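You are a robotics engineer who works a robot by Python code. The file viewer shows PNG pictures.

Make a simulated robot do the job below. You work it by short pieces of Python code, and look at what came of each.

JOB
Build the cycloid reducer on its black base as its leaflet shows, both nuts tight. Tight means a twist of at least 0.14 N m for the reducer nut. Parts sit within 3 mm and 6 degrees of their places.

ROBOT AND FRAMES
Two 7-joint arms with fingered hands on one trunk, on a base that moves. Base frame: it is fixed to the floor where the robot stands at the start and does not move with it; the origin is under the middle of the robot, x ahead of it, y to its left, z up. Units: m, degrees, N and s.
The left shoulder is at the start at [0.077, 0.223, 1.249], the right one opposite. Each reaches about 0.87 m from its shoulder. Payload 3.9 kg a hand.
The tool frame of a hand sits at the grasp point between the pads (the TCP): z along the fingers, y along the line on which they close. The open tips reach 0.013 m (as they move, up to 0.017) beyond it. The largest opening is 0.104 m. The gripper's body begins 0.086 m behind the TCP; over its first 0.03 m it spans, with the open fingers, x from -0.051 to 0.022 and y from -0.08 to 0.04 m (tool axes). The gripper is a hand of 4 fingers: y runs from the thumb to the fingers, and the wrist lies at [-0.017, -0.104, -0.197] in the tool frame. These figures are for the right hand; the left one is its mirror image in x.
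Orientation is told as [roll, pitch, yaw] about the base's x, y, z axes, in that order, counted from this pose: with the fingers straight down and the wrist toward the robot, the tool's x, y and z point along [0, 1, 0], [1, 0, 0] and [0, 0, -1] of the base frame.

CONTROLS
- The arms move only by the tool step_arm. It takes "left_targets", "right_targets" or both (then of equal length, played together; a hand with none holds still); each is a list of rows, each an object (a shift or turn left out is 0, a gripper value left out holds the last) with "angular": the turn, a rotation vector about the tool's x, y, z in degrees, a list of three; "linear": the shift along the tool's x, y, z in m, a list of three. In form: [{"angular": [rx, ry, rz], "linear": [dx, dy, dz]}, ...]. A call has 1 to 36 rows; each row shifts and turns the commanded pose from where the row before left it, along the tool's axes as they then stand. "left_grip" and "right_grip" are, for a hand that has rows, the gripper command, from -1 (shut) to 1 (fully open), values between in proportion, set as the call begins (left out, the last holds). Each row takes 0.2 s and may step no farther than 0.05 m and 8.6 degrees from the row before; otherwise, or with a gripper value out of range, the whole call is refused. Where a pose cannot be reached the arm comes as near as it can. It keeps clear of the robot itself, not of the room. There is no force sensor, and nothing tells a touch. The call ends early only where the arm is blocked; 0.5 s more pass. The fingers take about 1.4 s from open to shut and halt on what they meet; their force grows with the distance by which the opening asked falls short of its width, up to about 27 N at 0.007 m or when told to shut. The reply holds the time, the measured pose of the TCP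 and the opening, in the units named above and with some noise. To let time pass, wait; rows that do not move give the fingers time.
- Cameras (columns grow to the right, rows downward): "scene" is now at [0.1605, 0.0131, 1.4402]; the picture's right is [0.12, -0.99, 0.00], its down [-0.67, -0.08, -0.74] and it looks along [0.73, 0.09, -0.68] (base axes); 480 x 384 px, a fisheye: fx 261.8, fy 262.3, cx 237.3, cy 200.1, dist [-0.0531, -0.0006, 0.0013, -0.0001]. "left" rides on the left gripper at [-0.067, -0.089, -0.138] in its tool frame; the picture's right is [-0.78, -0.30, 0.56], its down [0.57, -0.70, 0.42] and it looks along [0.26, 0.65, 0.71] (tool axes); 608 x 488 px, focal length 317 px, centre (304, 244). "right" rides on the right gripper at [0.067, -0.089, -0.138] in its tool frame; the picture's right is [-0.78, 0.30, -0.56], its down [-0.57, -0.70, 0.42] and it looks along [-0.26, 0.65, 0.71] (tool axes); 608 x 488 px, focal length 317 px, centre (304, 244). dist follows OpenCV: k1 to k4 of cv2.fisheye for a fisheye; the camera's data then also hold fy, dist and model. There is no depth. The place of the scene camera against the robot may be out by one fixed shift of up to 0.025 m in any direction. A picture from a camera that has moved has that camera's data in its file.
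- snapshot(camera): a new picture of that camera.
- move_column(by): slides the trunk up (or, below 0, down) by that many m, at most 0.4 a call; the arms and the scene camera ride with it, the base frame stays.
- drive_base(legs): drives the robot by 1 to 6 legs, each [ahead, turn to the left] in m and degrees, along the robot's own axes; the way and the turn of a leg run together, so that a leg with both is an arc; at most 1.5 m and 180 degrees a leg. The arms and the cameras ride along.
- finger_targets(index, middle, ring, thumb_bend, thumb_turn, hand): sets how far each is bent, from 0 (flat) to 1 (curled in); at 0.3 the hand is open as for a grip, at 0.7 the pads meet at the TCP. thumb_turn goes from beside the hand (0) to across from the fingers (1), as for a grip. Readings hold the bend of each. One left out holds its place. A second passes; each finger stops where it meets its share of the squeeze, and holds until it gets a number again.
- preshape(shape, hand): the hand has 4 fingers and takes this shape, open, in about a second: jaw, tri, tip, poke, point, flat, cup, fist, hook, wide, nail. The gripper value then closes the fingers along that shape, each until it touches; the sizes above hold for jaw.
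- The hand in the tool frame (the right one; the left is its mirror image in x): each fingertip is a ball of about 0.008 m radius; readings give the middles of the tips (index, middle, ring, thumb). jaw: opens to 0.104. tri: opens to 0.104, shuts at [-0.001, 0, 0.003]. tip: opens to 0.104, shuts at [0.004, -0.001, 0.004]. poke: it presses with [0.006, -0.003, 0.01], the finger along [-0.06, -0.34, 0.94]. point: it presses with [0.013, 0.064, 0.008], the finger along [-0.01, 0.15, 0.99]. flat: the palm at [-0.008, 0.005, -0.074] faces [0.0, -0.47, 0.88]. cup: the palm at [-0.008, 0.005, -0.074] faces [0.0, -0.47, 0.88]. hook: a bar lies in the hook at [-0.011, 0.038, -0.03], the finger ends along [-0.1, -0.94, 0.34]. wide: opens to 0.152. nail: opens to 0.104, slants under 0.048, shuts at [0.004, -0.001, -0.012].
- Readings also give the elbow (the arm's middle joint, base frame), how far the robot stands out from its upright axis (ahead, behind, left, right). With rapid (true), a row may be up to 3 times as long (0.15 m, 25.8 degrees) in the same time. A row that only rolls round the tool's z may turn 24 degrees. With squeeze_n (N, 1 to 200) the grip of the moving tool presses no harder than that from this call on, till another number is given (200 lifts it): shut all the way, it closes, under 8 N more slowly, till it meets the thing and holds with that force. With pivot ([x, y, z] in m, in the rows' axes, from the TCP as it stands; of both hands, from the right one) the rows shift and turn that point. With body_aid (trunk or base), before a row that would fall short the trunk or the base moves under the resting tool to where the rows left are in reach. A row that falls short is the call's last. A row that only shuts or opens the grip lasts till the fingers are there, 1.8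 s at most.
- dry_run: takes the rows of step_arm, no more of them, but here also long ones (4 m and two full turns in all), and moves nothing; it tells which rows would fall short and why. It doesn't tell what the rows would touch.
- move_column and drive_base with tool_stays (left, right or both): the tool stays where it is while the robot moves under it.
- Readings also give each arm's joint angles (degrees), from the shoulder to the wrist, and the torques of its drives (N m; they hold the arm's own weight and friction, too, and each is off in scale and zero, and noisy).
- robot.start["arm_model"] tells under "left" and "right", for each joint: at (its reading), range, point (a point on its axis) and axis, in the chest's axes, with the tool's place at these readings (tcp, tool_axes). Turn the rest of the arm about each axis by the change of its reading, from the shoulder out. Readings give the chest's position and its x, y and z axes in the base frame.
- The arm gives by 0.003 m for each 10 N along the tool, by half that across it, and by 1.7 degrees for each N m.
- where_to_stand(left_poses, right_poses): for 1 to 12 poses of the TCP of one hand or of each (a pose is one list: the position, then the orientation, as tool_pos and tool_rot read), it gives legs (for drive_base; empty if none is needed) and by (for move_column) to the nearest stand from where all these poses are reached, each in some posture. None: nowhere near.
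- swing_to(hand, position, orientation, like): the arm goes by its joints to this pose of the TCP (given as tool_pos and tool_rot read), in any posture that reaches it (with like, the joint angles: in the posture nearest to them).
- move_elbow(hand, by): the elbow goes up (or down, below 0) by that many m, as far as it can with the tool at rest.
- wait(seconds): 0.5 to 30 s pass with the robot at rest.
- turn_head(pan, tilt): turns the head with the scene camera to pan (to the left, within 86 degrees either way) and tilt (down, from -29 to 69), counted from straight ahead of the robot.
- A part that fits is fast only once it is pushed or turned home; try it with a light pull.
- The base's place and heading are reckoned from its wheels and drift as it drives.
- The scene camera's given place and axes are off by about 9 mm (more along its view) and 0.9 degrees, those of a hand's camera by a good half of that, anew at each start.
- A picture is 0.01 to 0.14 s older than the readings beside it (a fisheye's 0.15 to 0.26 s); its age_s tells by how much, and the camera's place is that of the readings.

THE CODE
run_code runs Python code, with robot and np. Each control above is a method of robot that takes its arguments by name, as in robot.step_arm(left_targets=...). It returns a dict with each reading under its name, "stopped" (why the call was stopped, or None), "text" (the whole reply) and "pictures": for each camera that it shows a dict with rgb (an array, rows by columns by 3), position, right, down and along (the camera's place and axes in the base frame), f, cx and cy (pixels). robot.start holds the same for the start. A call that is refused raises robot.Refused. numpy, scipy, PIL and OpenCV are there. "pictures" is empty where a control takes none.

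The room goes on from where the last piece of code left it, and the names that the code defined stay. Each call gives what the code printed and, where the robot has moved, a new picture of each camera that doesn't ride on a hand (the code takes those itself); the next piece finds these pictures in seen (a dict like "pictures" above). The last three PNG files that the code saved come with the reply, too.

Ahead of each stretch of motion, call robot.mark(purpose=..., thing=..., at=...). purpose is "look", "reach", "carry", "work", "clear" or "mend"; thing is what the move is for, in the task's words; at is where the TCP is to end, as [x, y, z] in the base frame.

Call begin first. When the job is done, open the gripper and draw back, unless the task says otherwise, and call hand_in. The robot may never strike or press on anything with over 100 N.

Request:
begin()

```text
The code runs in /workdir/runs/start0.
time: 0.0
left_tool_pos: [0.5186, 0.314, 1.1911]
left_tool_rot: [0.0, 0.0, 0.0]
left_width: 0.1036
left_shape: jaw
left_bend: [0.3, 0.3, 0.3, 0.3, 0.98]
left_fingertips: [[-0.012, 0.0585, 0.0028], [0.0106, 0.0603, 0.0036], [0.0348, 0.0599, -0.0005], [-0.0007, -0.06, 0.0011]]
left_joint angles: [21.2, 83.2, 2.6, 129.0, 73.8, -85.1, 44.4]
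left_joint torques: [10.16, 9.26, 7.9, 0.48, -1.2, 0.44, 0.04]
left_elbow: [0.147, 0.5062, 1.2316]
right_tool_pos: [0.5904, -0.1516, 1.1232]
right_tool_rot: [-0.1, 0.1, -0.1]
right_width: 0.1037
right_shape: jaw
right_bend: [0.3, 0.3, 0.3, 0.3, 0.98]
right_fingertips: [[0.0116, 0.0586, 0.0031], [-0.0108, 0.0602, 0.0042], [-0.0352, 0.0586, -0.0003], [0.0, -0.0605, 0.0008]]
right_joint angles: [64.9, 66.7, -44.6, 102.8, -116.0, 80.2, -132.7]
right_joint torques: [14.42, 5.94, 7.87, -1.14, 0.44, -0.59, -0.04]
right_elbow: [0.2823, -0.4362, 1.2545]
trunk travel left (down, up): [-0.7, 0.24]
robot x, y, heading: [-0.0016, -0.0029, -0.1]
stands out: [0.667, 0.237, 0.578, 0.511]
chest position: [0.0005, 0.0003, 1.2469]
chest axes: [[1.0, 0.0, -0.0002], [0.0, 1.0, 0.0], [0.0002, 0.0, 1.0]]
head pan, tilt: [6.7, 42.6]
at 0 s; pictures: scene
```

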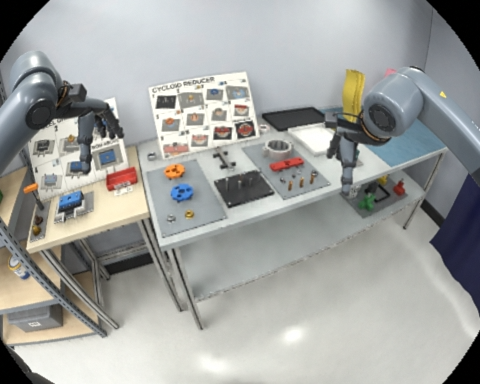

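```python
import numpy as np, cv2, json
from PIL import Image
print(robot.start.keys())
print(json.dumps(robot.start['arm_model'],indent=0)[:3000])
s=robot.snapshot(camera='scene')
p=s['pictures']['scene']
print({k:v for k,v in p.items() if k!='rgb'})
im=p['rgb']
Image.fromarray(im[50:260,130:370]).resize((1440,1260),Image.LANCZOS).save('a.png')
for c in ['left','right']:
    s=robot.snapshot(camera=c); Image.fromarray(s['pictures'][c]['rgb']).save(c+'.png')
    print({k:v for k,v in s['pictures'][c].items() if k!='rgb'})
```

```text
dict_keys(['stopped', 'text', 'time', 'left_tool_pos', 'left_tool_rot', 'left_width', 'left_shape', 'left_bend', 'left_fingertips', 'left_joint angles', 'left_joint torques', 'left_elbow', 'right_tool_pos', 'right_tool_rot', 'right_width', 'right_shape', 'right_bend', 'right_fingertips', 'right_joint angles', 'right_joint torques', 'right_elbow', 'trunk travel left (down, up)', 'robot x, y, heading', 'stands out', 'chest position', 'chest axes', 'head pan, tilt', 'pictures', 'arm_model'])
{
"left": {
"at": [
21.23,
83.19,
2.56,
128.95,
73.77,
-85.05,
44.43
],
"range": [
[
-66.0,
170.0
],
[
-23.0,
147.0
],
[
-147.0,
147.0
],
[
2.0,
144.0
],
[
-164.0,
164.0
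],
[
-115.0,
115.0
],
[
-172.0,
172.0
]
],
"point": [
[
0.0698,
0.1535,
0.0001
],
[
0.0772,
0.2226,
0.0014
],
[
0.09,
0.308,
-0.0066
],
[
0.1471,
0.5043,
-0.0137
],
[
0.2353,
0.4492,
0.0306
],
[
0.4134,
0.3315,
0.1398
],
[
0.4465,
0.3315,
0.0959
]
],
"axis": [
[
0.0001,
-0.9553,
-0.2956
],
[
0.9321,
-0.107,
0.346
],
[
-0.1473,
-0.9848,
0.0922
],
[
0.3723,
-0.1416,
-0.9173
],
[
-0.6201,
0.6975,
-0.3593
],
[
-0.559,
-0.7141,
-0.4214
],
[
-0.6019,
-0.0001,
0.7985
]
],
"slides": [
false,
false,
false,
false,
false,
false,
false
],
"tcp": [
0.5179,
0.3147,
-0.0567
],
"tool_axes": [
[
0.0001,
1.0,
0.0001
],
[
1.0,
-0.0001,
0.0001
],
[
0.0001,
0.0001,
-1.0
]
]
},
"right": {
"at": [
64.94,
66.69,
-44.64,
102.75,
-115.99,
80.2,
-132.73
],
"range": [
[
-66.0,
170.0
],
[
-23.0,
147.0
],
[
-147.0,
147.0
],
[
2.0,
144.0
],
[
-164.0,
164.0
],
[
-115.0,
115.0
],
[
-172.0,
172.0
]
],
"point": [
[
0.0698,
-0.1536,
0.0001
],
[
0.0884,
-0.2196,
0.0114
],
[
0.1394,
-0.2897,
0.0081
],
[
0.2819,
-0.4365,
0.0083
],
[
0.3735,
-0.3773,
0.038
],
[
0.4848,
-0.1678,
0.0727
],
[
0.5179,
-0.1677,
0.0287
]
],
"axis": [
[
-0.0001,
-0.9554,
0.2955
],
[
-0.4233,
-0.2677,
-0.8655
],
[
0.5883,
-0.8077,
-0.038
],
[
-0.1927,
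-0.1856,
0.9635
],
[
0.6361,
0.724,
0.2667
],
[
-0.5871,
0.6785,
-0.4416
],
[
0.6016,
0.0007,
-0.7988
]
],
"slides": [
false,
false,
false,
false,
false,
false,
false
],
"tcp": [
0.5892,
-0.1508,
-0.1239
],
"tool_axes": [
[
-0.0006,
1.0,
0.0005
],
[
1.0,
0.0006,
-0.0002
],
[
-0.0002,
0.0005,
-1.0
]
]
}
}
{'position': array([0.1605, 0.0131, 1.4402]), 'right': array([ 0.1173, -0.9931,  0.    ]), 'down': array([-0.6722, -0.0794, -0.7361]), 'along': array([ 0.731 ,  0.0863, -0.6769]), 'f': 261.8, 'cx': 237.3, 'cy': 200.1, 'fy': 262.3, 'dist': array([-0.0531, -0.0006,  0.0013, -0.0001]), 'model': 'fisheye', 'age_s': 0.183}
{'position': array([0.4289, 0.2486, 1.3287]), 'right': array([-0.2955, -0.776 , -0.5573]), 'down': array([-0.7008,  0.5725, -0.4256]), 'along': array([ 0.6493,  0.2647, -0.7129]), 'f': 316.6, 'cx': 304.0, 'cy': 244.0, 'age_s': 0.101}
{'position': array([ 0.5009, -0.0825,  1.2598]), 'right': array([ 0.2966, -0.7764,  0.5561]), 'down': array([-0.7011, -0.5724, -0.4252]), 'along': array([ 0.6484, -0.2639, -0.7141]), 'f': 316.6, 'cx': 304.0, 'cy': 244.0, 'age_s': 0.106}
at 0 s; pictures: a.png, left.png, right.png
```

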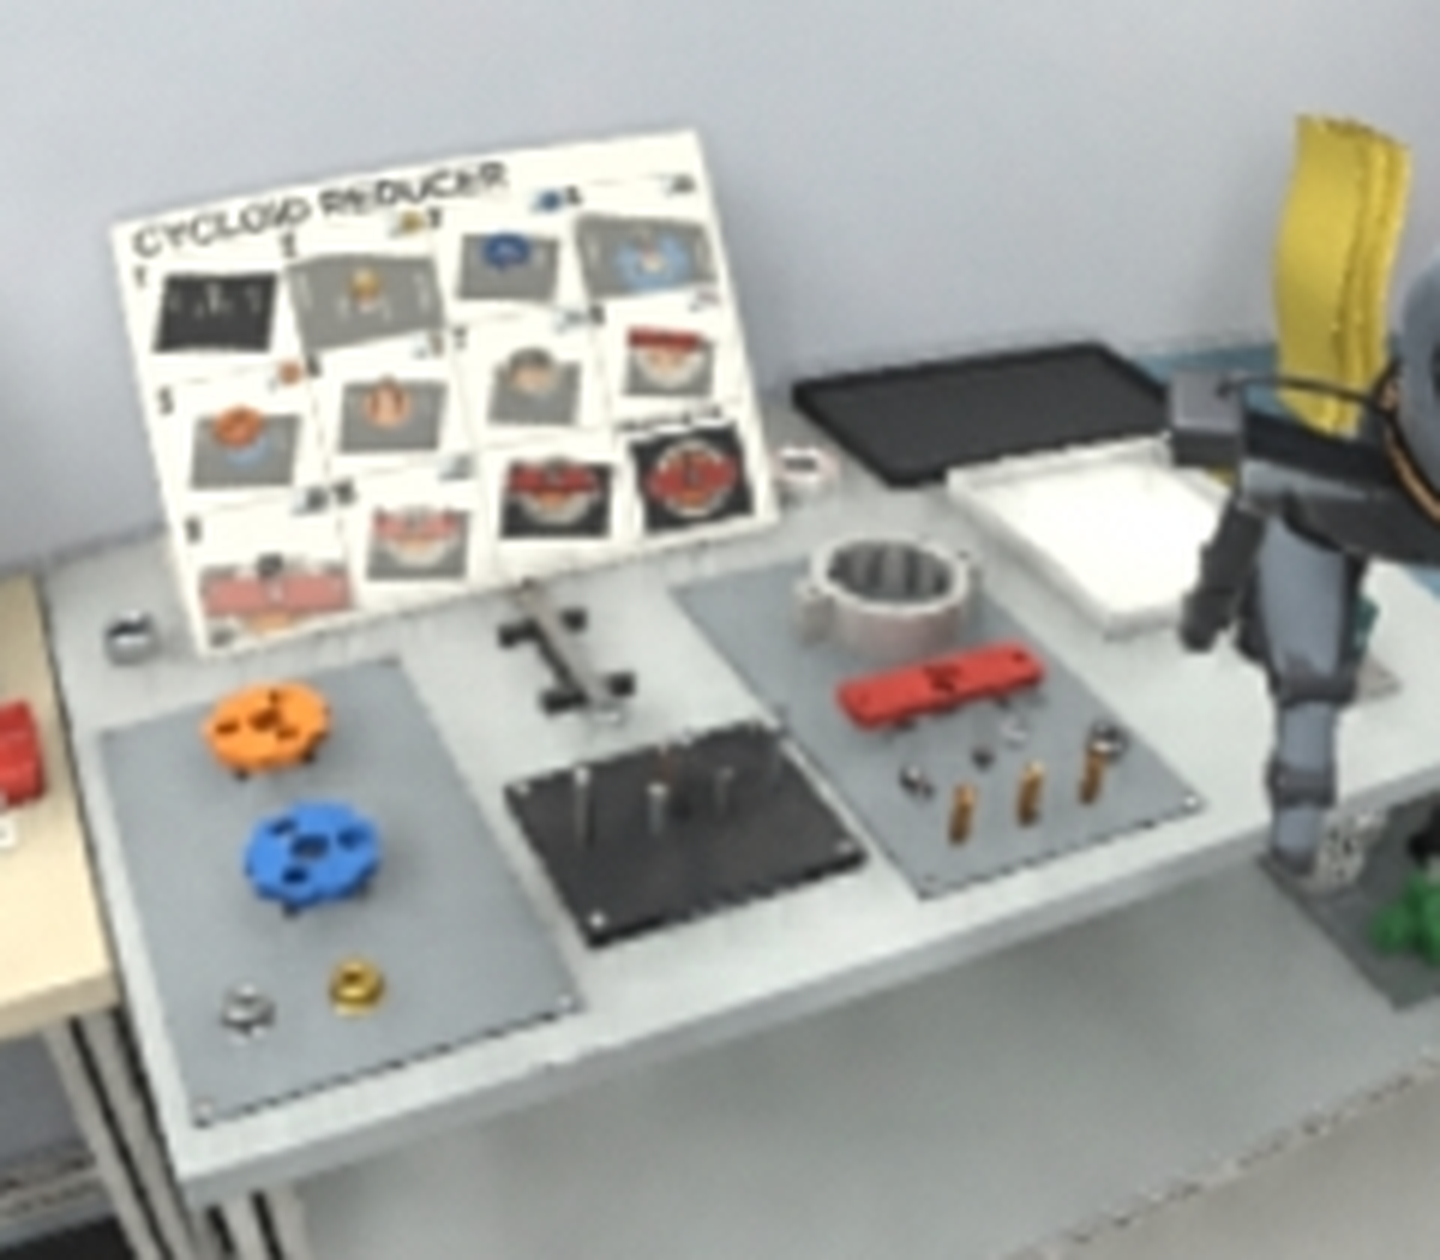

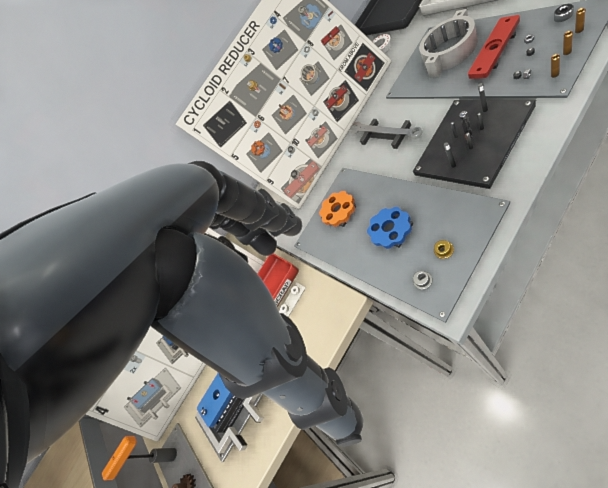

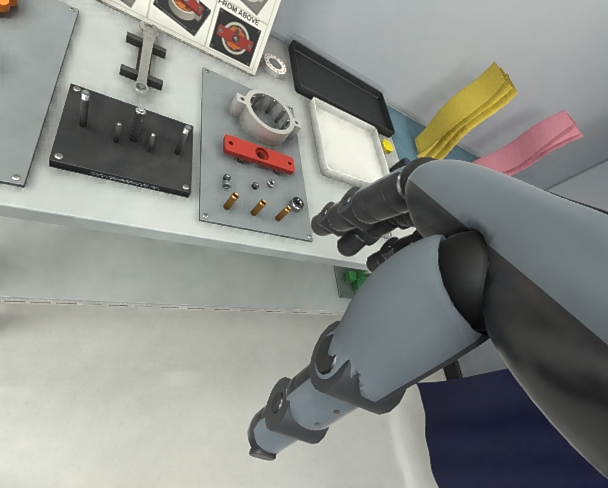

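```python
from scipy.spatial.transform import Rotation as Rot
from scipy.optimize import least_squares
from PIL import ImageDraw
import time, pickle
def snap(c,n=1):
    ps=[robot.snapshot(camera=c) for _ in range(n)]
    p=dict(ps[-1]['pictures'][c])
    p['rgb']=np.mean([q['pictures'][c]['rgb'].astype(float) for q in ps],0).round().astype(np.uint8)
    for k in ['position','right','down','along']:
        p[k]=np.mean([q['pictures'][c][k] for q in ps],0)
    p['state']={k:v for k,v in ps[-1].items() if k not in('pictures','text')}
    p['cam']=c
    return p
def camR(p):
    M=np.array([p['right'],p['down'],p['along']]).T
    u,s,vt=np.linalg.svd(M); return u@vt
def ray(p,uv):
    u,v=uv
    if p.get('model')=='fisheye':
        x=(u-p['cx'])/p['f']; y=(v-p['cy'])/p['fy']; td=np.hypot(x,y); k=p['dist']; t=td
        for _ in range(20):
            t=td/(1+k[0]*t**2+k[1]*t**4+k[2]*t**6+k[3]*t**8)
        d=np.array([x/td*np.sin(t),y/td*np.sin(t),np.cos(t)]) if td>1e-9 else np.array([0,0,1.])
    else:
        d=np.array([(u-p['cx'])/p['f'],(v-p['cy'])/p['f'],1.]); d/=np.linalg.norm(d)
    return np.array(p['position']),camR(p)@d
def proj(p,X):
    X=np.atleast_2d(X); d=(X-p['position'])@camR(p)
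    if p.get('model')=='fisheye':
        r=np.hypot(d[:,0],d[:,1]); t=np.arctan2(r,d[:,2]); k=p['dist']
        td=t*(1+k[0]*t**2+k[1]*t**4+k[2]*t**6+k[3]*t**8)
        o=np.c_[p['cx']+p['f']*td*d[:,0]/r,p['cy']+p['fy']*td*d[:,1]/r]
    else:
        o=np.c_[p['cx']+p['f']*d[:,0]/d[:,2],p['cy']+p['f']*d[:,1]/d[:,2]]
    return o if len(o)>1 else o[0]
def onz(p,uv,z):
    o,d=ray(p,uv); return o+d*(z-o[2])/d[2]
def tri(*obs):
    A=np.zeros((3,3));b=np.zeros(3)
    for p,uv in obs:
        o,d=ray(p,uv); M=np.eye(3)-np.outer(d,d); A+=M;b+=M@o
    X=np.linalg.solve(A,b)
    return X,[np.round(proj(p,X)-uv,1) for p,uv in obs]
def crop(p,box,sc,name,grid=True,pts=None,gamma=1.0,step=None,lines=None):
    x0,y0,x1,y1=box
    a=p['rgb']
    if gamma!=1: a=(255*(a/255.)**gamma).astype(np.uint8)
    im=Image.fromarray(a).crop(box).resize(((x1-x0)*sc,(y1-y0)*sc),Image.BICUBIC)
    d=ImageDraw.Draw(im)
    if grid:
        st=step or (10 if sc>=6 else 20)
        for x in range((x0//st+1)*st,x1,st):
            X=(x-x0+.5)*sc; d.line([(X,0),(X,7)],fill=(255,0,255)); d.text((X-8,8),str(x),fill=(255,0,255))
            for y in range((y0//st+1)*st,y1,st):
                Y=(y-y0+.5)*sc; d.line([(X-1,Y),(X+1,Y)],fill=(255,0,255)); d.line([(X,Y-1),(X,Y+1)],fill=(255,0,255))
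        for y in range((y0//st+1)*st,y1,st):
            Y=(y-y0+.5)*sc; d.line([(0,Y),(7,Y)],fill=(255,0,255)); d.text((9,Y-5),str(y),fill=(255,0,255))
    if pts is not None:
        for q in np.atleast_2d(pts):
            X=(q[0]-x0+.5)*sc;Y=(q[1]-y0+.5)*sc
            d.line([(X-4,Y),(X+4,Y)],fill=(0,255,0));d.line([(X,Y-4),(X,Y+4)],fill=(0,255,0))
    if lines is not None:
        for L in lines:
            d.line([((q[0]-x0+.5)*sc,(q[1]-y0+.5)*sc) for q in L],fill=(0,255,0))
    if name: im.save(name)
    return im
np.set_printoptions(precision=4,suppress=True,linewidth=160)
S0=snap('scene',6);L0=snap('left',6);R0=snap('right',6)
crop(L0,(300,0,608,340),4,'a.png')
crop(R0,(20,0,330,250),4,'b.png')
im=Image.fromarray(L0['rgb']).crop((160,-20,410,230)).resize((1500,1500),Image.LANCZOS).rotate(-56,Image.BICUBIC);im.save('c.png')
```

```text
at 0 s; pictures: a.png, b.png, c.png
```

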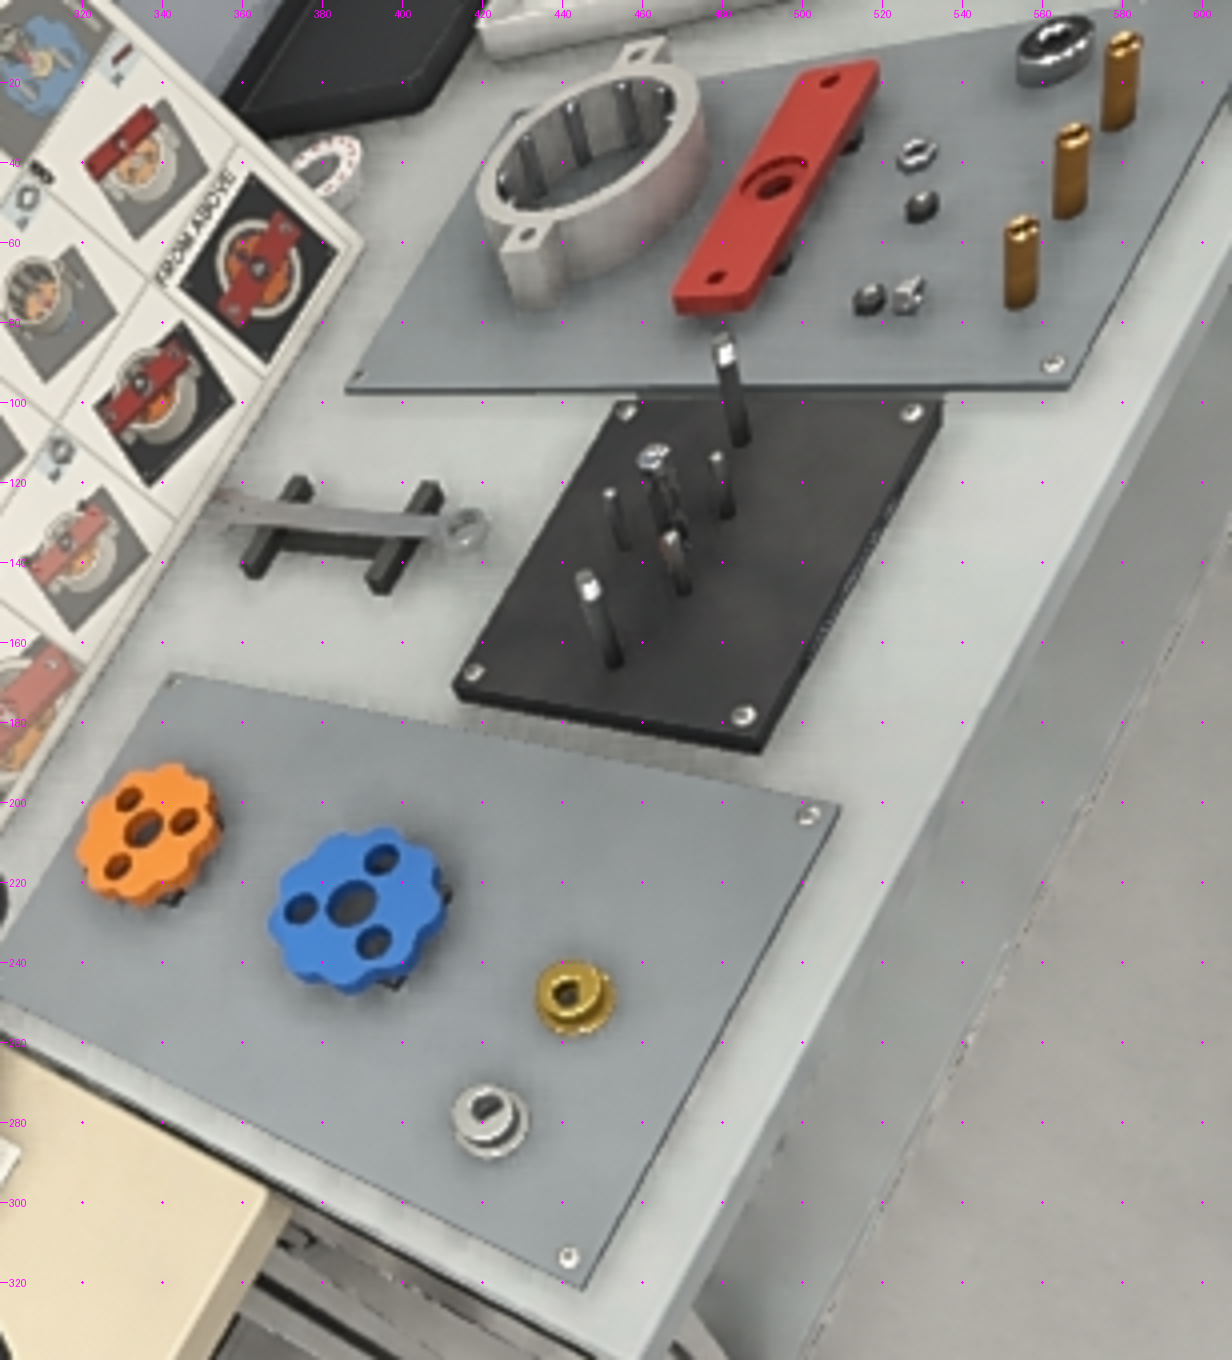

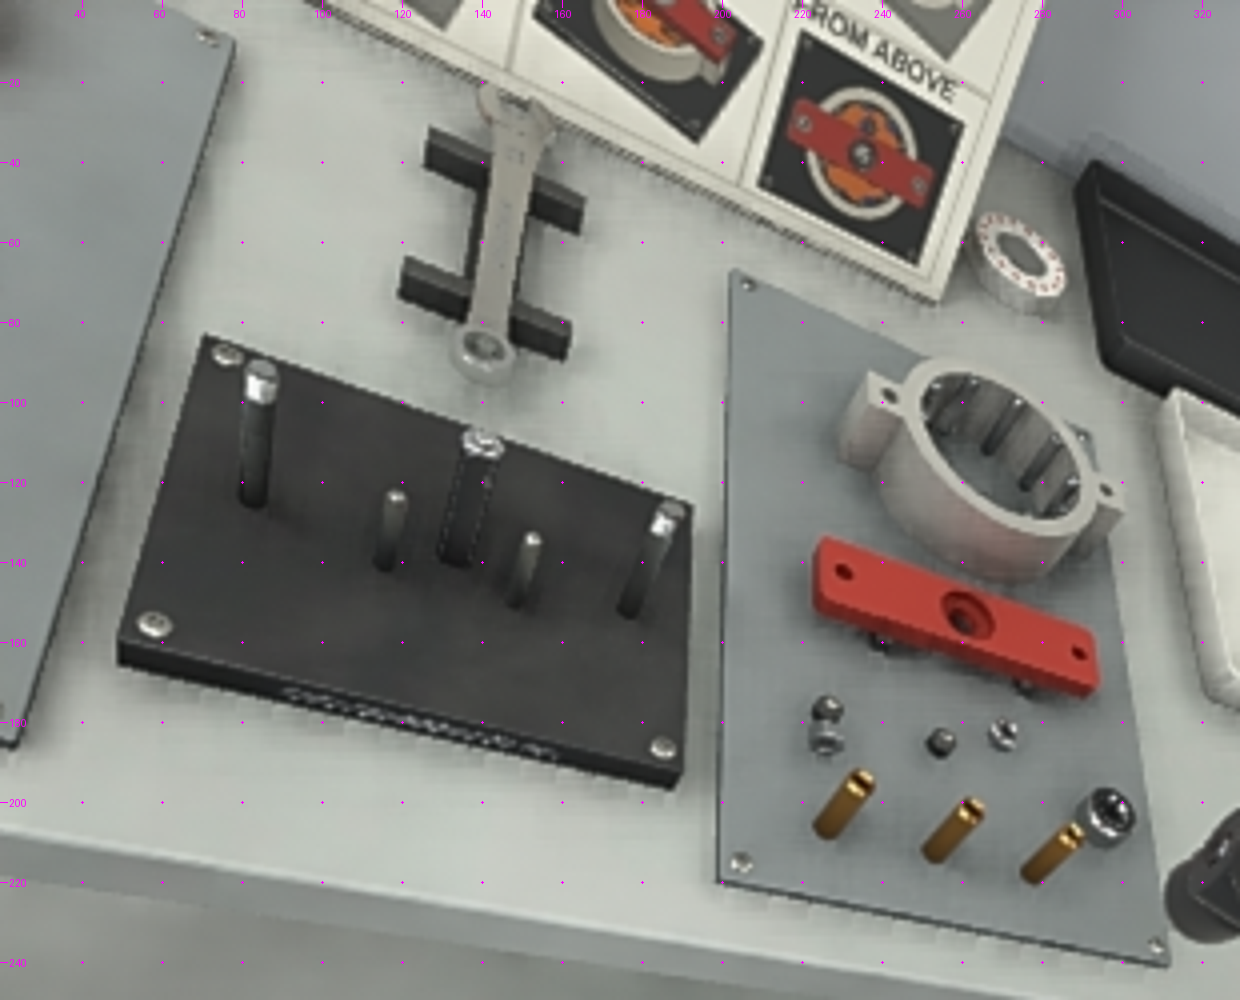

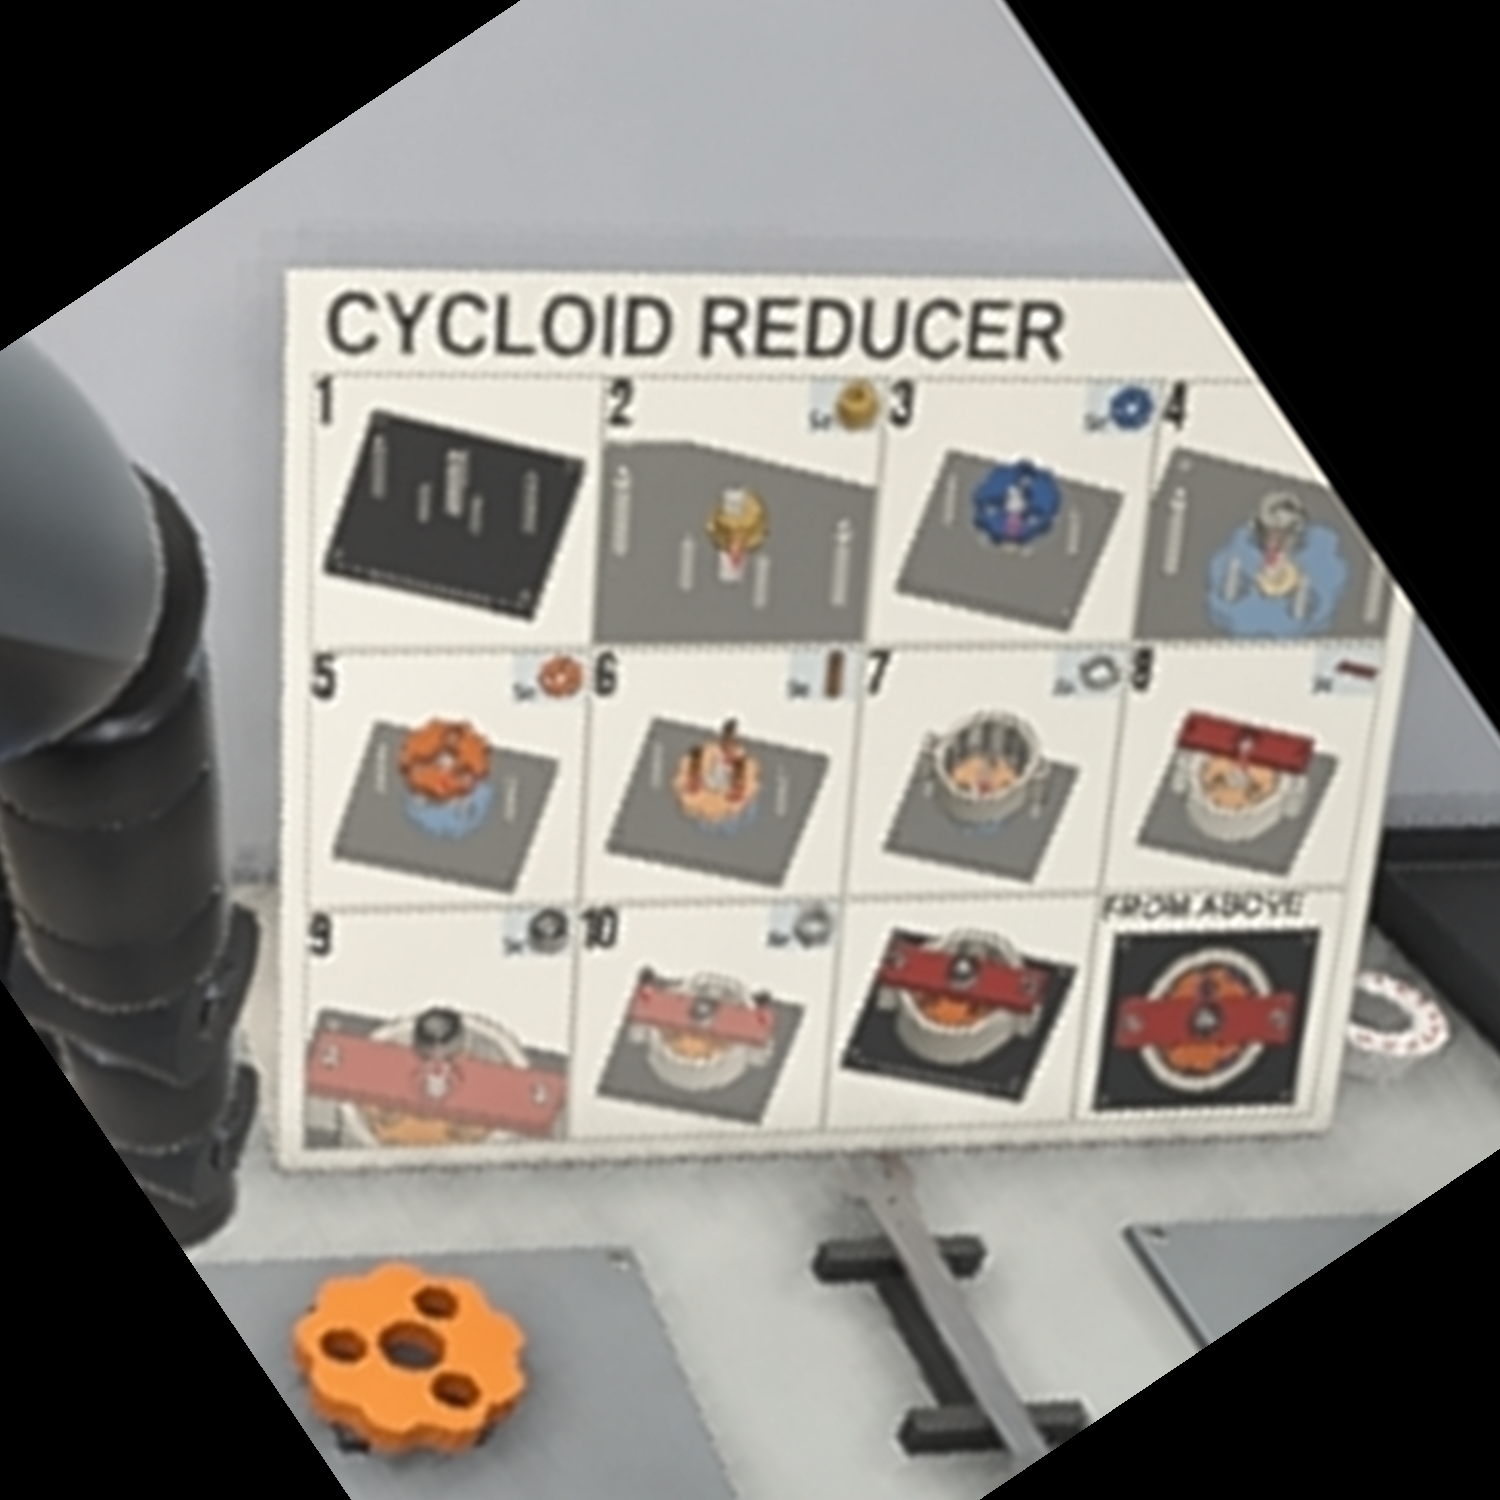

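```python
def c2(x,y,box,sc): return np.array([box[0]+x/sc-.5,box[1]+y/sc-.5])
bl=(300,0);br=(20,0)
pairs={'baseFL':((744,715),(154,624)),'baseFR':((911,412),(663,747)),'baseBL':((473,671),(227,354)),
'matR_FL':((1052,364),(741,861)),'matR_BL':((359,375),(747,285)),'matL_BR':((176,681),(207,37)),
'studLbot':((614,662),(253,502)),'studRbot':((740,441),(629,613)),'studLtop':((586,578),(262,370)),'shaft':((654,455),(482,441)),
'sl1':((1023,225),(861,779)),'sl2':((1074,133),(973,807)),'sl3':((1125,42),(1073,833)),'bear':((1056,38),(1110,810)),
'ringL':((527,235),(889,396)),'ringR':((638,55),(1106,490)),'brL':((716,277),(843,571)),'brR':((829,80),(1079,652)),
'nut2':((917,152),(1005,733)),'peg2':((922,204),(941,741)),'peg1':((869,296),(827,707)),'nut1':((908,293),(826,740)),'wr':((464,526),(484,346))}
for k,(a,b) in pairs.items():
    X,e=tri((L0,c2(*a,bl,4)),(R0,c2(*b,br,4))); print(k,X,e,proj(S0,X))
crop(S0,(130,120,350,260),6,'a.png')
```

```text
baseFL [0.7306 0.1047 0.8744] [array([-0.3, -0.3]), array([-0.3,  0.4])] [229.5017 208.5387]
baseFR [ 0.8078 -0.0216  0.8692] [array([-0.2, -0.2]), array([-0.1,  0.2])] [270.8264 196.4288]
baseBL [0.8314 0.1626 0.8741] [array([-0.6, -0.8]), array([-0.8,  1. ])] [216.7533 186.4916]
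matR_FL [ 0.794  -0.0672  0.8588] [array([0.1, 0.1]), array([ 0.1, -0.1])] [284.1608 202.6727]
matR_BL [1.0737 0.094  0.8597] [array([-0.4, -0.7]), array([-0.6,  0.8])] [243.7763 153.271 ]
matL_BR [0.9584 0.2714 0.8675] [array([-0.8, -1.2]), array([-1.2,  1.7])] [195.0948 164.9622]
studLbot [0.7901 0.1205 0.8716] [array([-0.3, -0.3]), array([-0.3,  0.4])] [227.2355 196.0309]
studRbot [0.8523 0.0201 0.867 ] [array([-0.3, -0.3]), array([-0.3,  0.4])] [258.9423 187.3233]
studLtop [0.7885 0.1204 0.9275] [array([-0.6, -0.8]), array([-0.8,  1.1])] [226.7615 183.0067]
shaft [0.8187 0.0709 0.9279] [array([-0.6, -0.8]), array([-0.7,  1. ])] [243.5085 178.1404]
sl1 [ 0.8298 -0.0844  0.8945] [array([-0.2, -0.3]), array([-0.2,  0.3])] [290.3898 187.8205]
sl2 [ 0.8555 -0.1256  0.8917] [array([-0.3, -0.4]), array([-0.3,  0.4])] [301.8094 184.6276]
sl3 [ 0.8808 -0.167   0.8894] [array([-0.2, -0.3]), array([-0.2,  0.3])] [312.6178 181.6311]
bear [ 0.9313 -0.1826  0.8667] [array([-0.1, -0.2]), array([-0.2,  0.2])] [314.1418 178.3333]
ringL [1.0275 0.0055 0.8946] [array([-0.5, -1. ]), array([-0.8,  1. ])] [265.3499 153.6321]
ringR [ 1.0902 -0.0976  0.8918] [array([-0.5, -1.2]), array([-0.9,  1. ])] [290.6312 148.2559]
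brL [ 0.9338 -0.028   0.8775] [array([-0.4, -0.7]), array([-0.5,  0.7])] [273.3999 171.9392]
brR [ 0.9999 -0.1317  0.8721] [array([-0.3, -0.6]), array([-0.4,  0.5])] [299.7719 165.3201]
nut2 [ 0.9358 -0.1239  0.86  ] [array([-0.2, -0.4]), array([-0.3,  0.3])] [298.4864 177.6202]
peg2 [ 0.9051 -0.1023  0.8619] [array([-0.1, -0.2]), array([-0.1,  0.2])] [293.2852 181.8559]
peg1 [ 0.8771 -0.0569  0.8651] [array([-0.2, -0.3]), array([-0.2,  0.3])] [281.0823 185.0158]
nut1 [ 0.8639 -0.0645  0.8646] [array([0.2, 0.2]), array([ 0.2, -0.2])] [283.2725 187.7005]
wr [0.9063 0.1212 0.8777] [array([-0.8, -1.1]), array([-1. ,  1.4])] [231.7448 173.3197]
at 0 s; pictures: a.png
```

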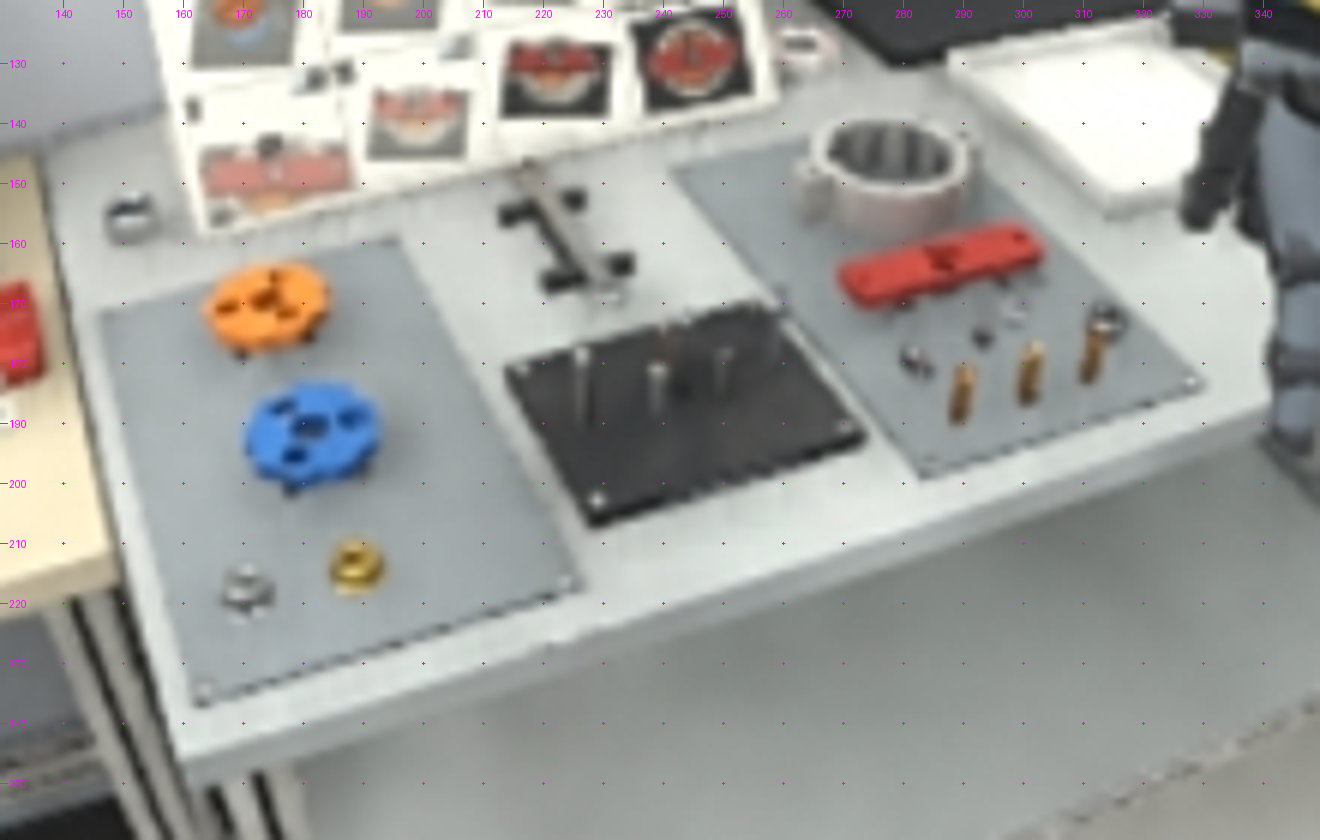

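```python
AM=robot.start['arm_model']
R_DOWN=np.array([[0,1,0],[1,0,0],[0,0,-1.]]).T
def rpy2R(r): return Rot.from_euler('xyz',r,degrees=True).as_matrix()@R_DOWN
def R2rpy(R): return Rot.from_matrix(R@R_DOWN.T).as_euler('xyz',degrees=True)
def fk(h,q,elb=False):
    m=AM[h]; R=np.eye(3); t=np.zeros(3); e=None
    for i in range(7):
        a=np.array(m['axis'][i]);a=a/np.linalg.norm(a); p=np.array(m['point'][i])
        if i==3: e=R@p+t
        Ri=Rot.from_rotvec(a*np.radians(q[i]-m['at'][i])).as_matrix()
        t=R@(p-Ri@p)+t; R=R@Ri
    out=(R@np.array(m['tcp'])+t, R@np.array(m['tool_axes']).T)
    return out+(e,) if elb else out
def ik(h,P,R,q0,w=0.002):
    rg=np.array(AM[h]['range']); q0=np.clip(q0,rg[:,0]+2.1,rg[:,1]-2.1)
    def f(q):
        p,r=fk(h,q); return np.r_[(p-P)*100,Rot.from_matrix(r@R.T).as_rotvec()*20,w*(q-q0)]
    s=least_squares(f,q0,bounds=(rg[:,0]+2,rg[:,1]-2),max_nfev=40)
    return s.x,np.linalg.norm(s.fun[:6])
t0=time.time()
for h in ['right']:
  for (x,y) in [(0.5,0.06),(0.5,-0.06),(0.56,0.06),(0.56,-0.06),(0.44,-0.14)]:
    for zc in [1.247,1.35]:
        P=np.array([x,y,0.93-zc]); q,e=ik(h,P,rpy2R([0,0,0]),AM[h]['at']); out=[]
        for sg in (-1,1):
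            qq=q.copy(); last=0
            for yaw in range(15,200,15):
                qq,e=ik(h,P,rpy2R([0,0,sg*yaw]),qq)
                if e>0.1: break
                last=sg*yaw
            out.append(last)
        print(h,x,y,zc,out,q.round(0))
print(time.time()-t0)
for uv in [(435,245),(447,275),(470,300),(420,205),(199,328),(184,311),(103,336),(402,232)]: print(uv,onz(S0,uv,0))
for uv in [(160,246),(340,187),(446,148),(29,250),(148,214)]: print(uv,onz(S0,uv,0.855))
```

```text
right 0.5 0.06 1.247 [-195, 45] [  61.   31.  -65.  102. -148.   86. -102.]
right 0.5 0.06 1.35 [-120, 60] [  52.   26.  -69.   93. -159.   77. -101.]
right 0.5 -0.06 1.247 [-195, 45] [  51.   53.  -59.  116. -144.   79. -109.]
right 0.5 -0.06 1.35 [-195, 120] [  43.   46.  -64.  106. -157.   70. -107.]
right 0.56 0.06 1.247 [-105, 45] [  63.   29.  -63.   90. -146.   80. -109.]
right 0.56 0.06 1.35 [-75, 45] [  55.   23.  -67.   80. -155.   70. -108.]
right 0.56 -0.06 1.247 [-195, 30] [  55.   49.  -58.  103. -142.   74. -115.]
right 0.56 -0.06 1.35 [-135, 30] [  47.   42.  -63.   94. -152.   64. -113.]
right 0.44 -0.14 1.247 [-195, 60] [  41.   72.  -54.  132. -142.   72. -107.]
right 0.44 -0.14 1.35 [-195, 105] [  33.   64.  -61.  122. -158.   65. -105.]
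19.369357347488403
(435, 245) [ 1.3462 -1.5759  0.    ]
(447, 275) [ 1.0266 -1.5953  0.    ]
(470, 300) [ 0.7525 -1.8139  0.    ]
(420, 205) [ 1.8572 -1.6101  0.    ]
(199, 328) [0.6235 0.2874 0.    ]
(184, 311) [0.7171 0.3967 0.    ]
(103, 336) [ 0.4167  0.8614 -0.    ]
(402, 232) [ 1.4852 -1.227   0.    ]
(160, 246) [0.5723 0.2864 0.855 ]
(340, 187) [ 0.9091 -0.2848  0.855 ]
(446, 148) [ 1.4593 -1.224   0.855 ]
(29, 250) [0.4443 0.7957 0.855 ]
(148, 214) [0.6918 0.3696 0.855 ]
at 0 s; pictures: none, as the robot has not moved
```

```python
def sim(legs):
    x=y=h=0
    for l,t in legs:
        t=np.radians(t); c=l*np.sinc(t/2/np.pi); x+=c*np.cos(h+t/2); y+=c*np.sin(h+t/2); h+=t
    return np.array([x,y,np.degrees(h)])
mk=lambda v:[[0.07,-v[0]],[v[1],0],[0.07,v[0]+31]]
s=least_squares(lambda v:sim(mk(v))[:2]-[0.390,-0.187],[30,.3]); legs=[[float(a),float(b)] for a,b in mk(s.x)]; print(legs)
robot.mark(purpose='reach',thing='cycloid reducer parts on the bench',at=[0.676,0.347,1.19])
r=robot.drive_base(legs=legs); print(r['text'])
S1=snap('scene',6);L1=snap('left',6);R1=snap('right',6)
Image.fromarray(L1['rgb']).resize((1216,976),Image.BICUBIC).save('a.png');Image.fromarray(R1['rgb']).resize((1216,976),Image.BICUBIC).save('b.png')
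```

```text
[[0.07, -32.88068185981912], [0.30645055861417936, 0.0], [0.07, 63.88068185981912]]
time: 6.6
left_tool_pos: [0.6633, 0.35, 1.1893]
left_tool_rot: [0.0, 0.0, 32.2]
left_width: 0.1036
left_shape: jaw
left_bend: [0.3, 0.3, 0.3, 0.3, 0.98]
left_fingertips: [[-0.012, 0.0585, 0.0028], [0.0106, 0.0603, 0.0036], [0.0348, 0.0599, -0.0005], [-0.0007, -0.06, 0.0011]]
left_joint angles: [21.2, 83.2, 2.6, 128.9, 73.8, -85.0, 44.4]
left_joint torques: [10.23, 9.52, 7.85, 0.52, -1.26, 0.45, 0.05]
left_elbow: [0.2506, 0.3154, 1.2327]
right_tool_pos: [0.9709, -0.0063, 1.1222]
right_tool_rot: [0.0, 0.1, 32.2]
right_width: 0.1037
right_shape: jaw
right_bend: [0.3, 0.3, 0.3, 0.3, 0.98]
right_fingertips: [[0.0116, 0.0586, 0.0031], [-0.0108, 0.0602, 0.0042], [-0.035, 0.0595, -0.0005], [0.0, -0.0605, 0.0008]]
right_joint angles: [65.0, 66.7, -44.7, 102.8, -116.0, 80.2, -132.7]
right_joint torques: [13.95, 5.68, 8.47, -1.05, 0.44, -0.66, -0.05]
right_elbow: [0.8621, -0.4088, 1.2572]
trunk travel left (down, up): [-0.7, 0.24]
robot x, y, heading: [0.391, -0.1933, 32.3]
stands out: [0.667, 0.239, 0.577, 0.511]
chest position: [0.3929, -0.1934, 1.2469]
chest axes: [[0.8467, 0.5321, -0.0001], [-0.5321, 0.8467, 0.0004], [0.0003, -0.0003, 1.0]]
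head pan, tilt: [6.7, 42.6]
at 7 s; pictures: scene, a.png, b.png
```

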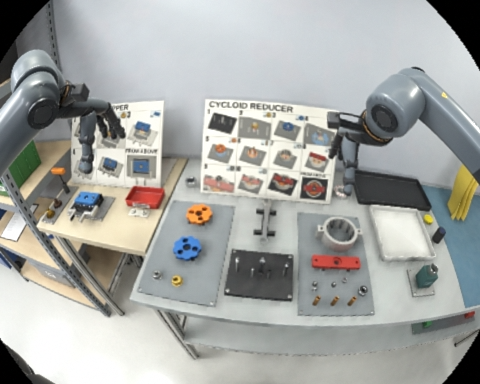

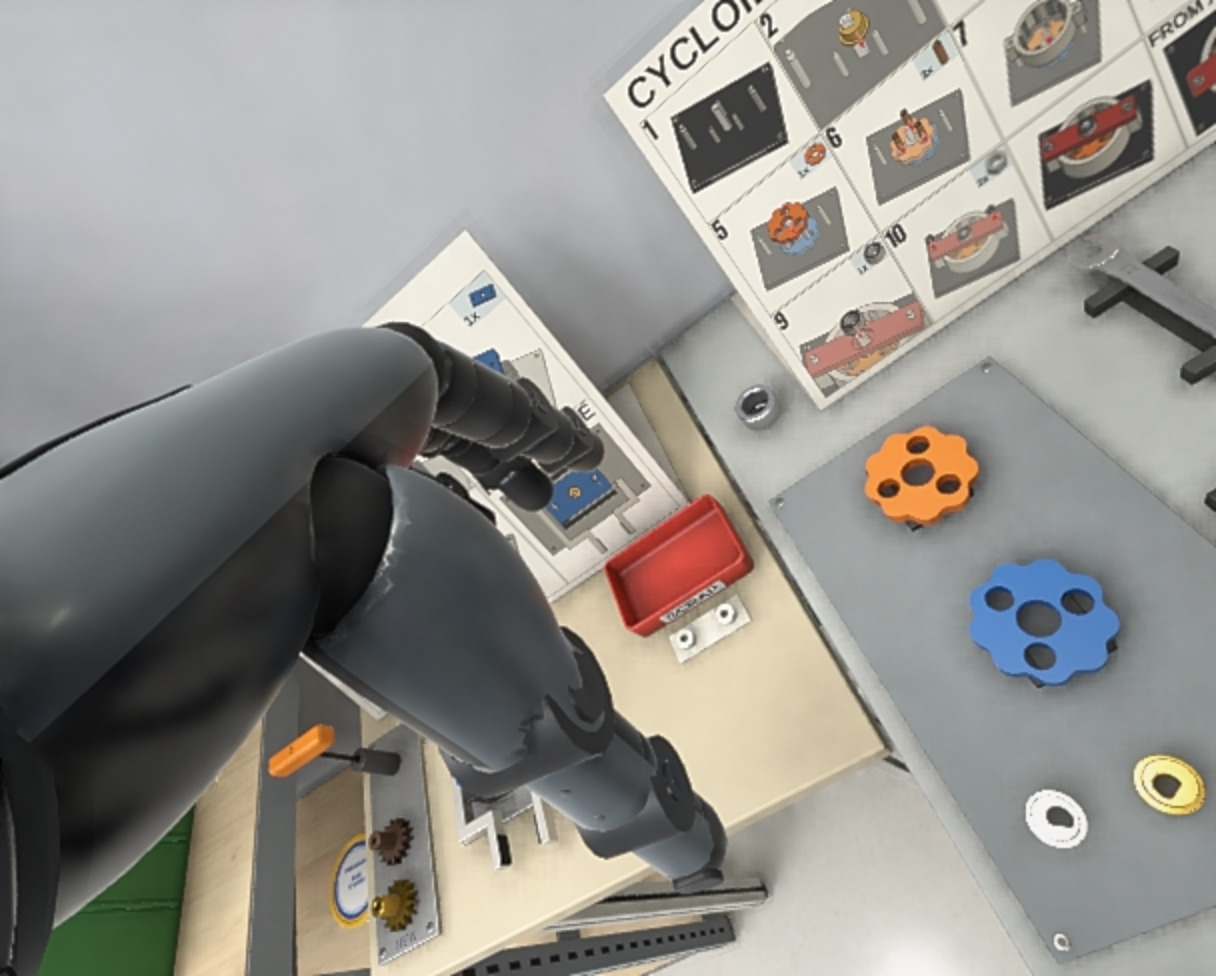

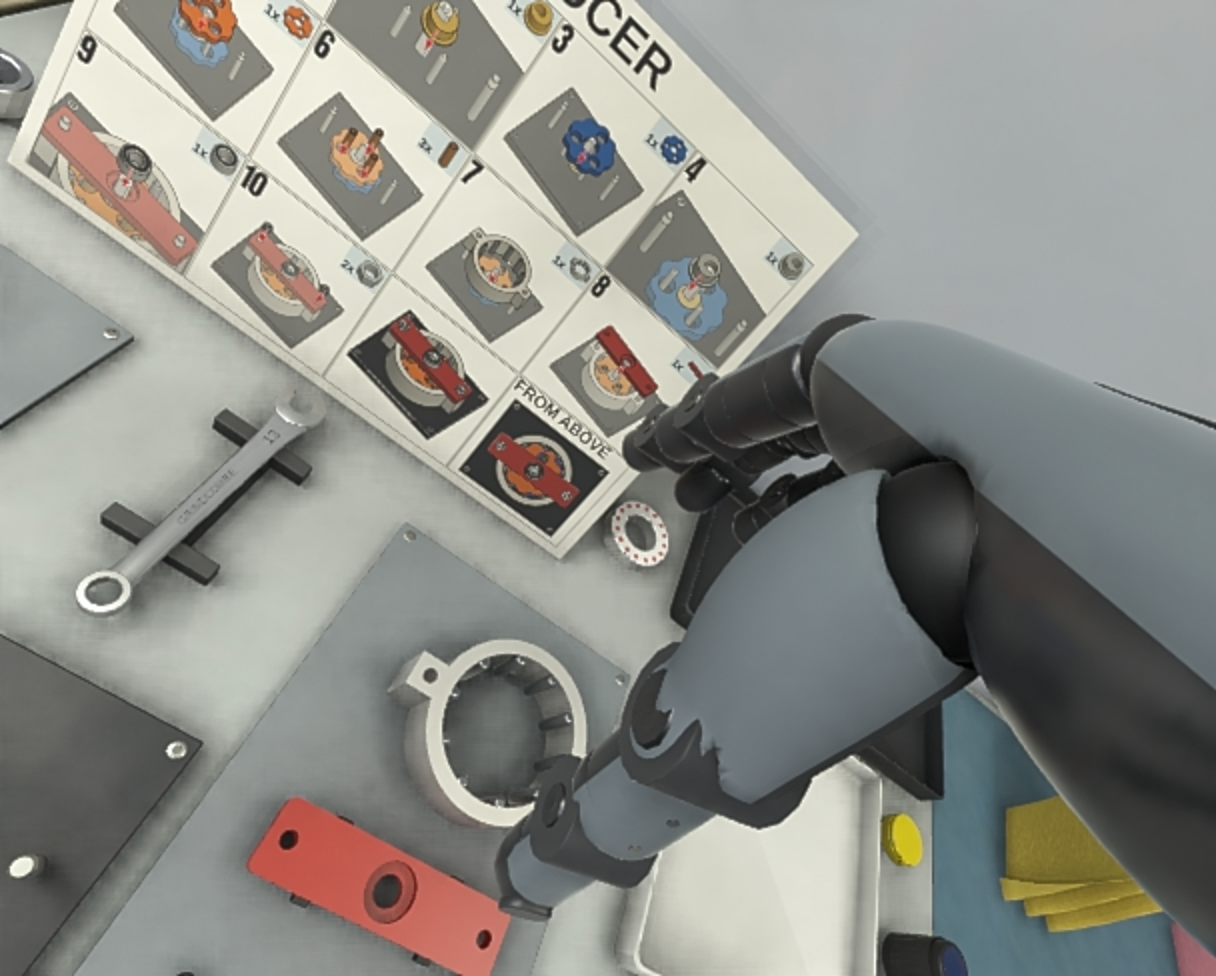

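```python
for i in range(5):
    s=robot.snapshot(camera='left'); p=s['pictures']['left']; print(p['position'],p['along'],p['right'],s['left_tool_pos'],s['left_tool_rot'],s['robot x, y, heading'],s['left_joint angles'])
def warp(p,src,dst,size,name):
    H=cv2.getPerspectiveTransform(np.float32(src),np.float32(dst))
    o=cv2.warpPerspective(p['rgb'],H,size,flags=cv2.INTER_LANCZOS4); Image.fromarray(o).save(name)
h2=lambda *a:[(x/2-.25,y/2-.25) for x,y in a]
# leaflet plane from corners
BL,_=tri((L1,h2((822,408))[0]),(R1,h2((8,160))[0])); print(BL,_)
Sx=crop(S1,(130,90,390,330),5,'c.png',step=10)
warp(R1,h2((8,160),(557,559),(859,237),(185,-286)),[(20,1150),(1520,1150),(1520,20),(20,20)],(1540,1170),'a.png')
warp(L1,h2((822,408),(1330,65),(1130,-330),(605,95)),[(20,1150),(1520,1150),(1520,20),(20,20)],(1540,1170),'b.png')
```

```text
Traceback (most recent call last):
  File "code6", line 3, in <module>
    s=robot.snapshot(camera='left'); p=s['pictures']['left']; print(p['position'],p['along'],p['right'],s['left_tool_pos'],s['left_tool_rot'],s['robot x, y, heading'],s['left_joint angles'])
                                                                                                        ~^^^^^^^^^^^^^^^^^
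KeyError: 'left_tool_pos'
at 7 s; pictures: none, as the robot has not moved
```

```python
for i in range(4):
    s=robot.snapshot(camera='left'); p=s['pictures']['left']; print(p['position'],p['along'],p['right'])
print(s.keys(),s['text'])
def warp(p,src,dst,size,name):
    H=cv2.getPerspectiveTransform(np.float32(src),np.float32(dst))
    o=cv2.warpPerspective(p['rgb'],H,size,flags=cv2.INTER_LANCZOS4); Image.fromarray(o).save(name)
h2=lambda *a:[(x/2-.25,y/2-.25) for x,y in a]
BL,_=tri((L1,h2((822,408))[0]),(R1,h2((8,160))[0])); print(BL,_)
Sx=crop(S1,(130,90,390,330),5,'c.png',step=10)
warp(R1,h2((8,160),(557,559),(859,237),(185,-286)),[(20,1150),(1520,1150),(1520,20),(20,20)],(1540,1170),'a.png')
crop(L1,(290,0,608,215),5,'b.png',grid=False)
```

```text
[0.6229 0.2464 1.3271] [ 0.4074  0.5696 -0.7139] [ 0.1609 -0.8142 -0.5578]
[0.6229 0.2464 1.3271] [ 0.4074  0.5696 -0.7139] [ 0.1609 -0.8142 -0.5578]
[0.6229 0.2464 1.3271] [ 0.4074  0.5696 -0.7139] [ 0.1609 -0.8142 -0.5578]
[0.6229 0.2464 1.3271] [ 0.4074  0.5696 -0.7139] [ 0.1609 -0.8142 -0.5578]
dict_keys(['stopped', 'text', 'taken', 'pictures']) taken
[0.9388 0.4007 0.8655] [array([-0.8, -1. ]), array([-1.2,  1.5])]
at 7 s; pictures: c.png, a.png, b.png
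```

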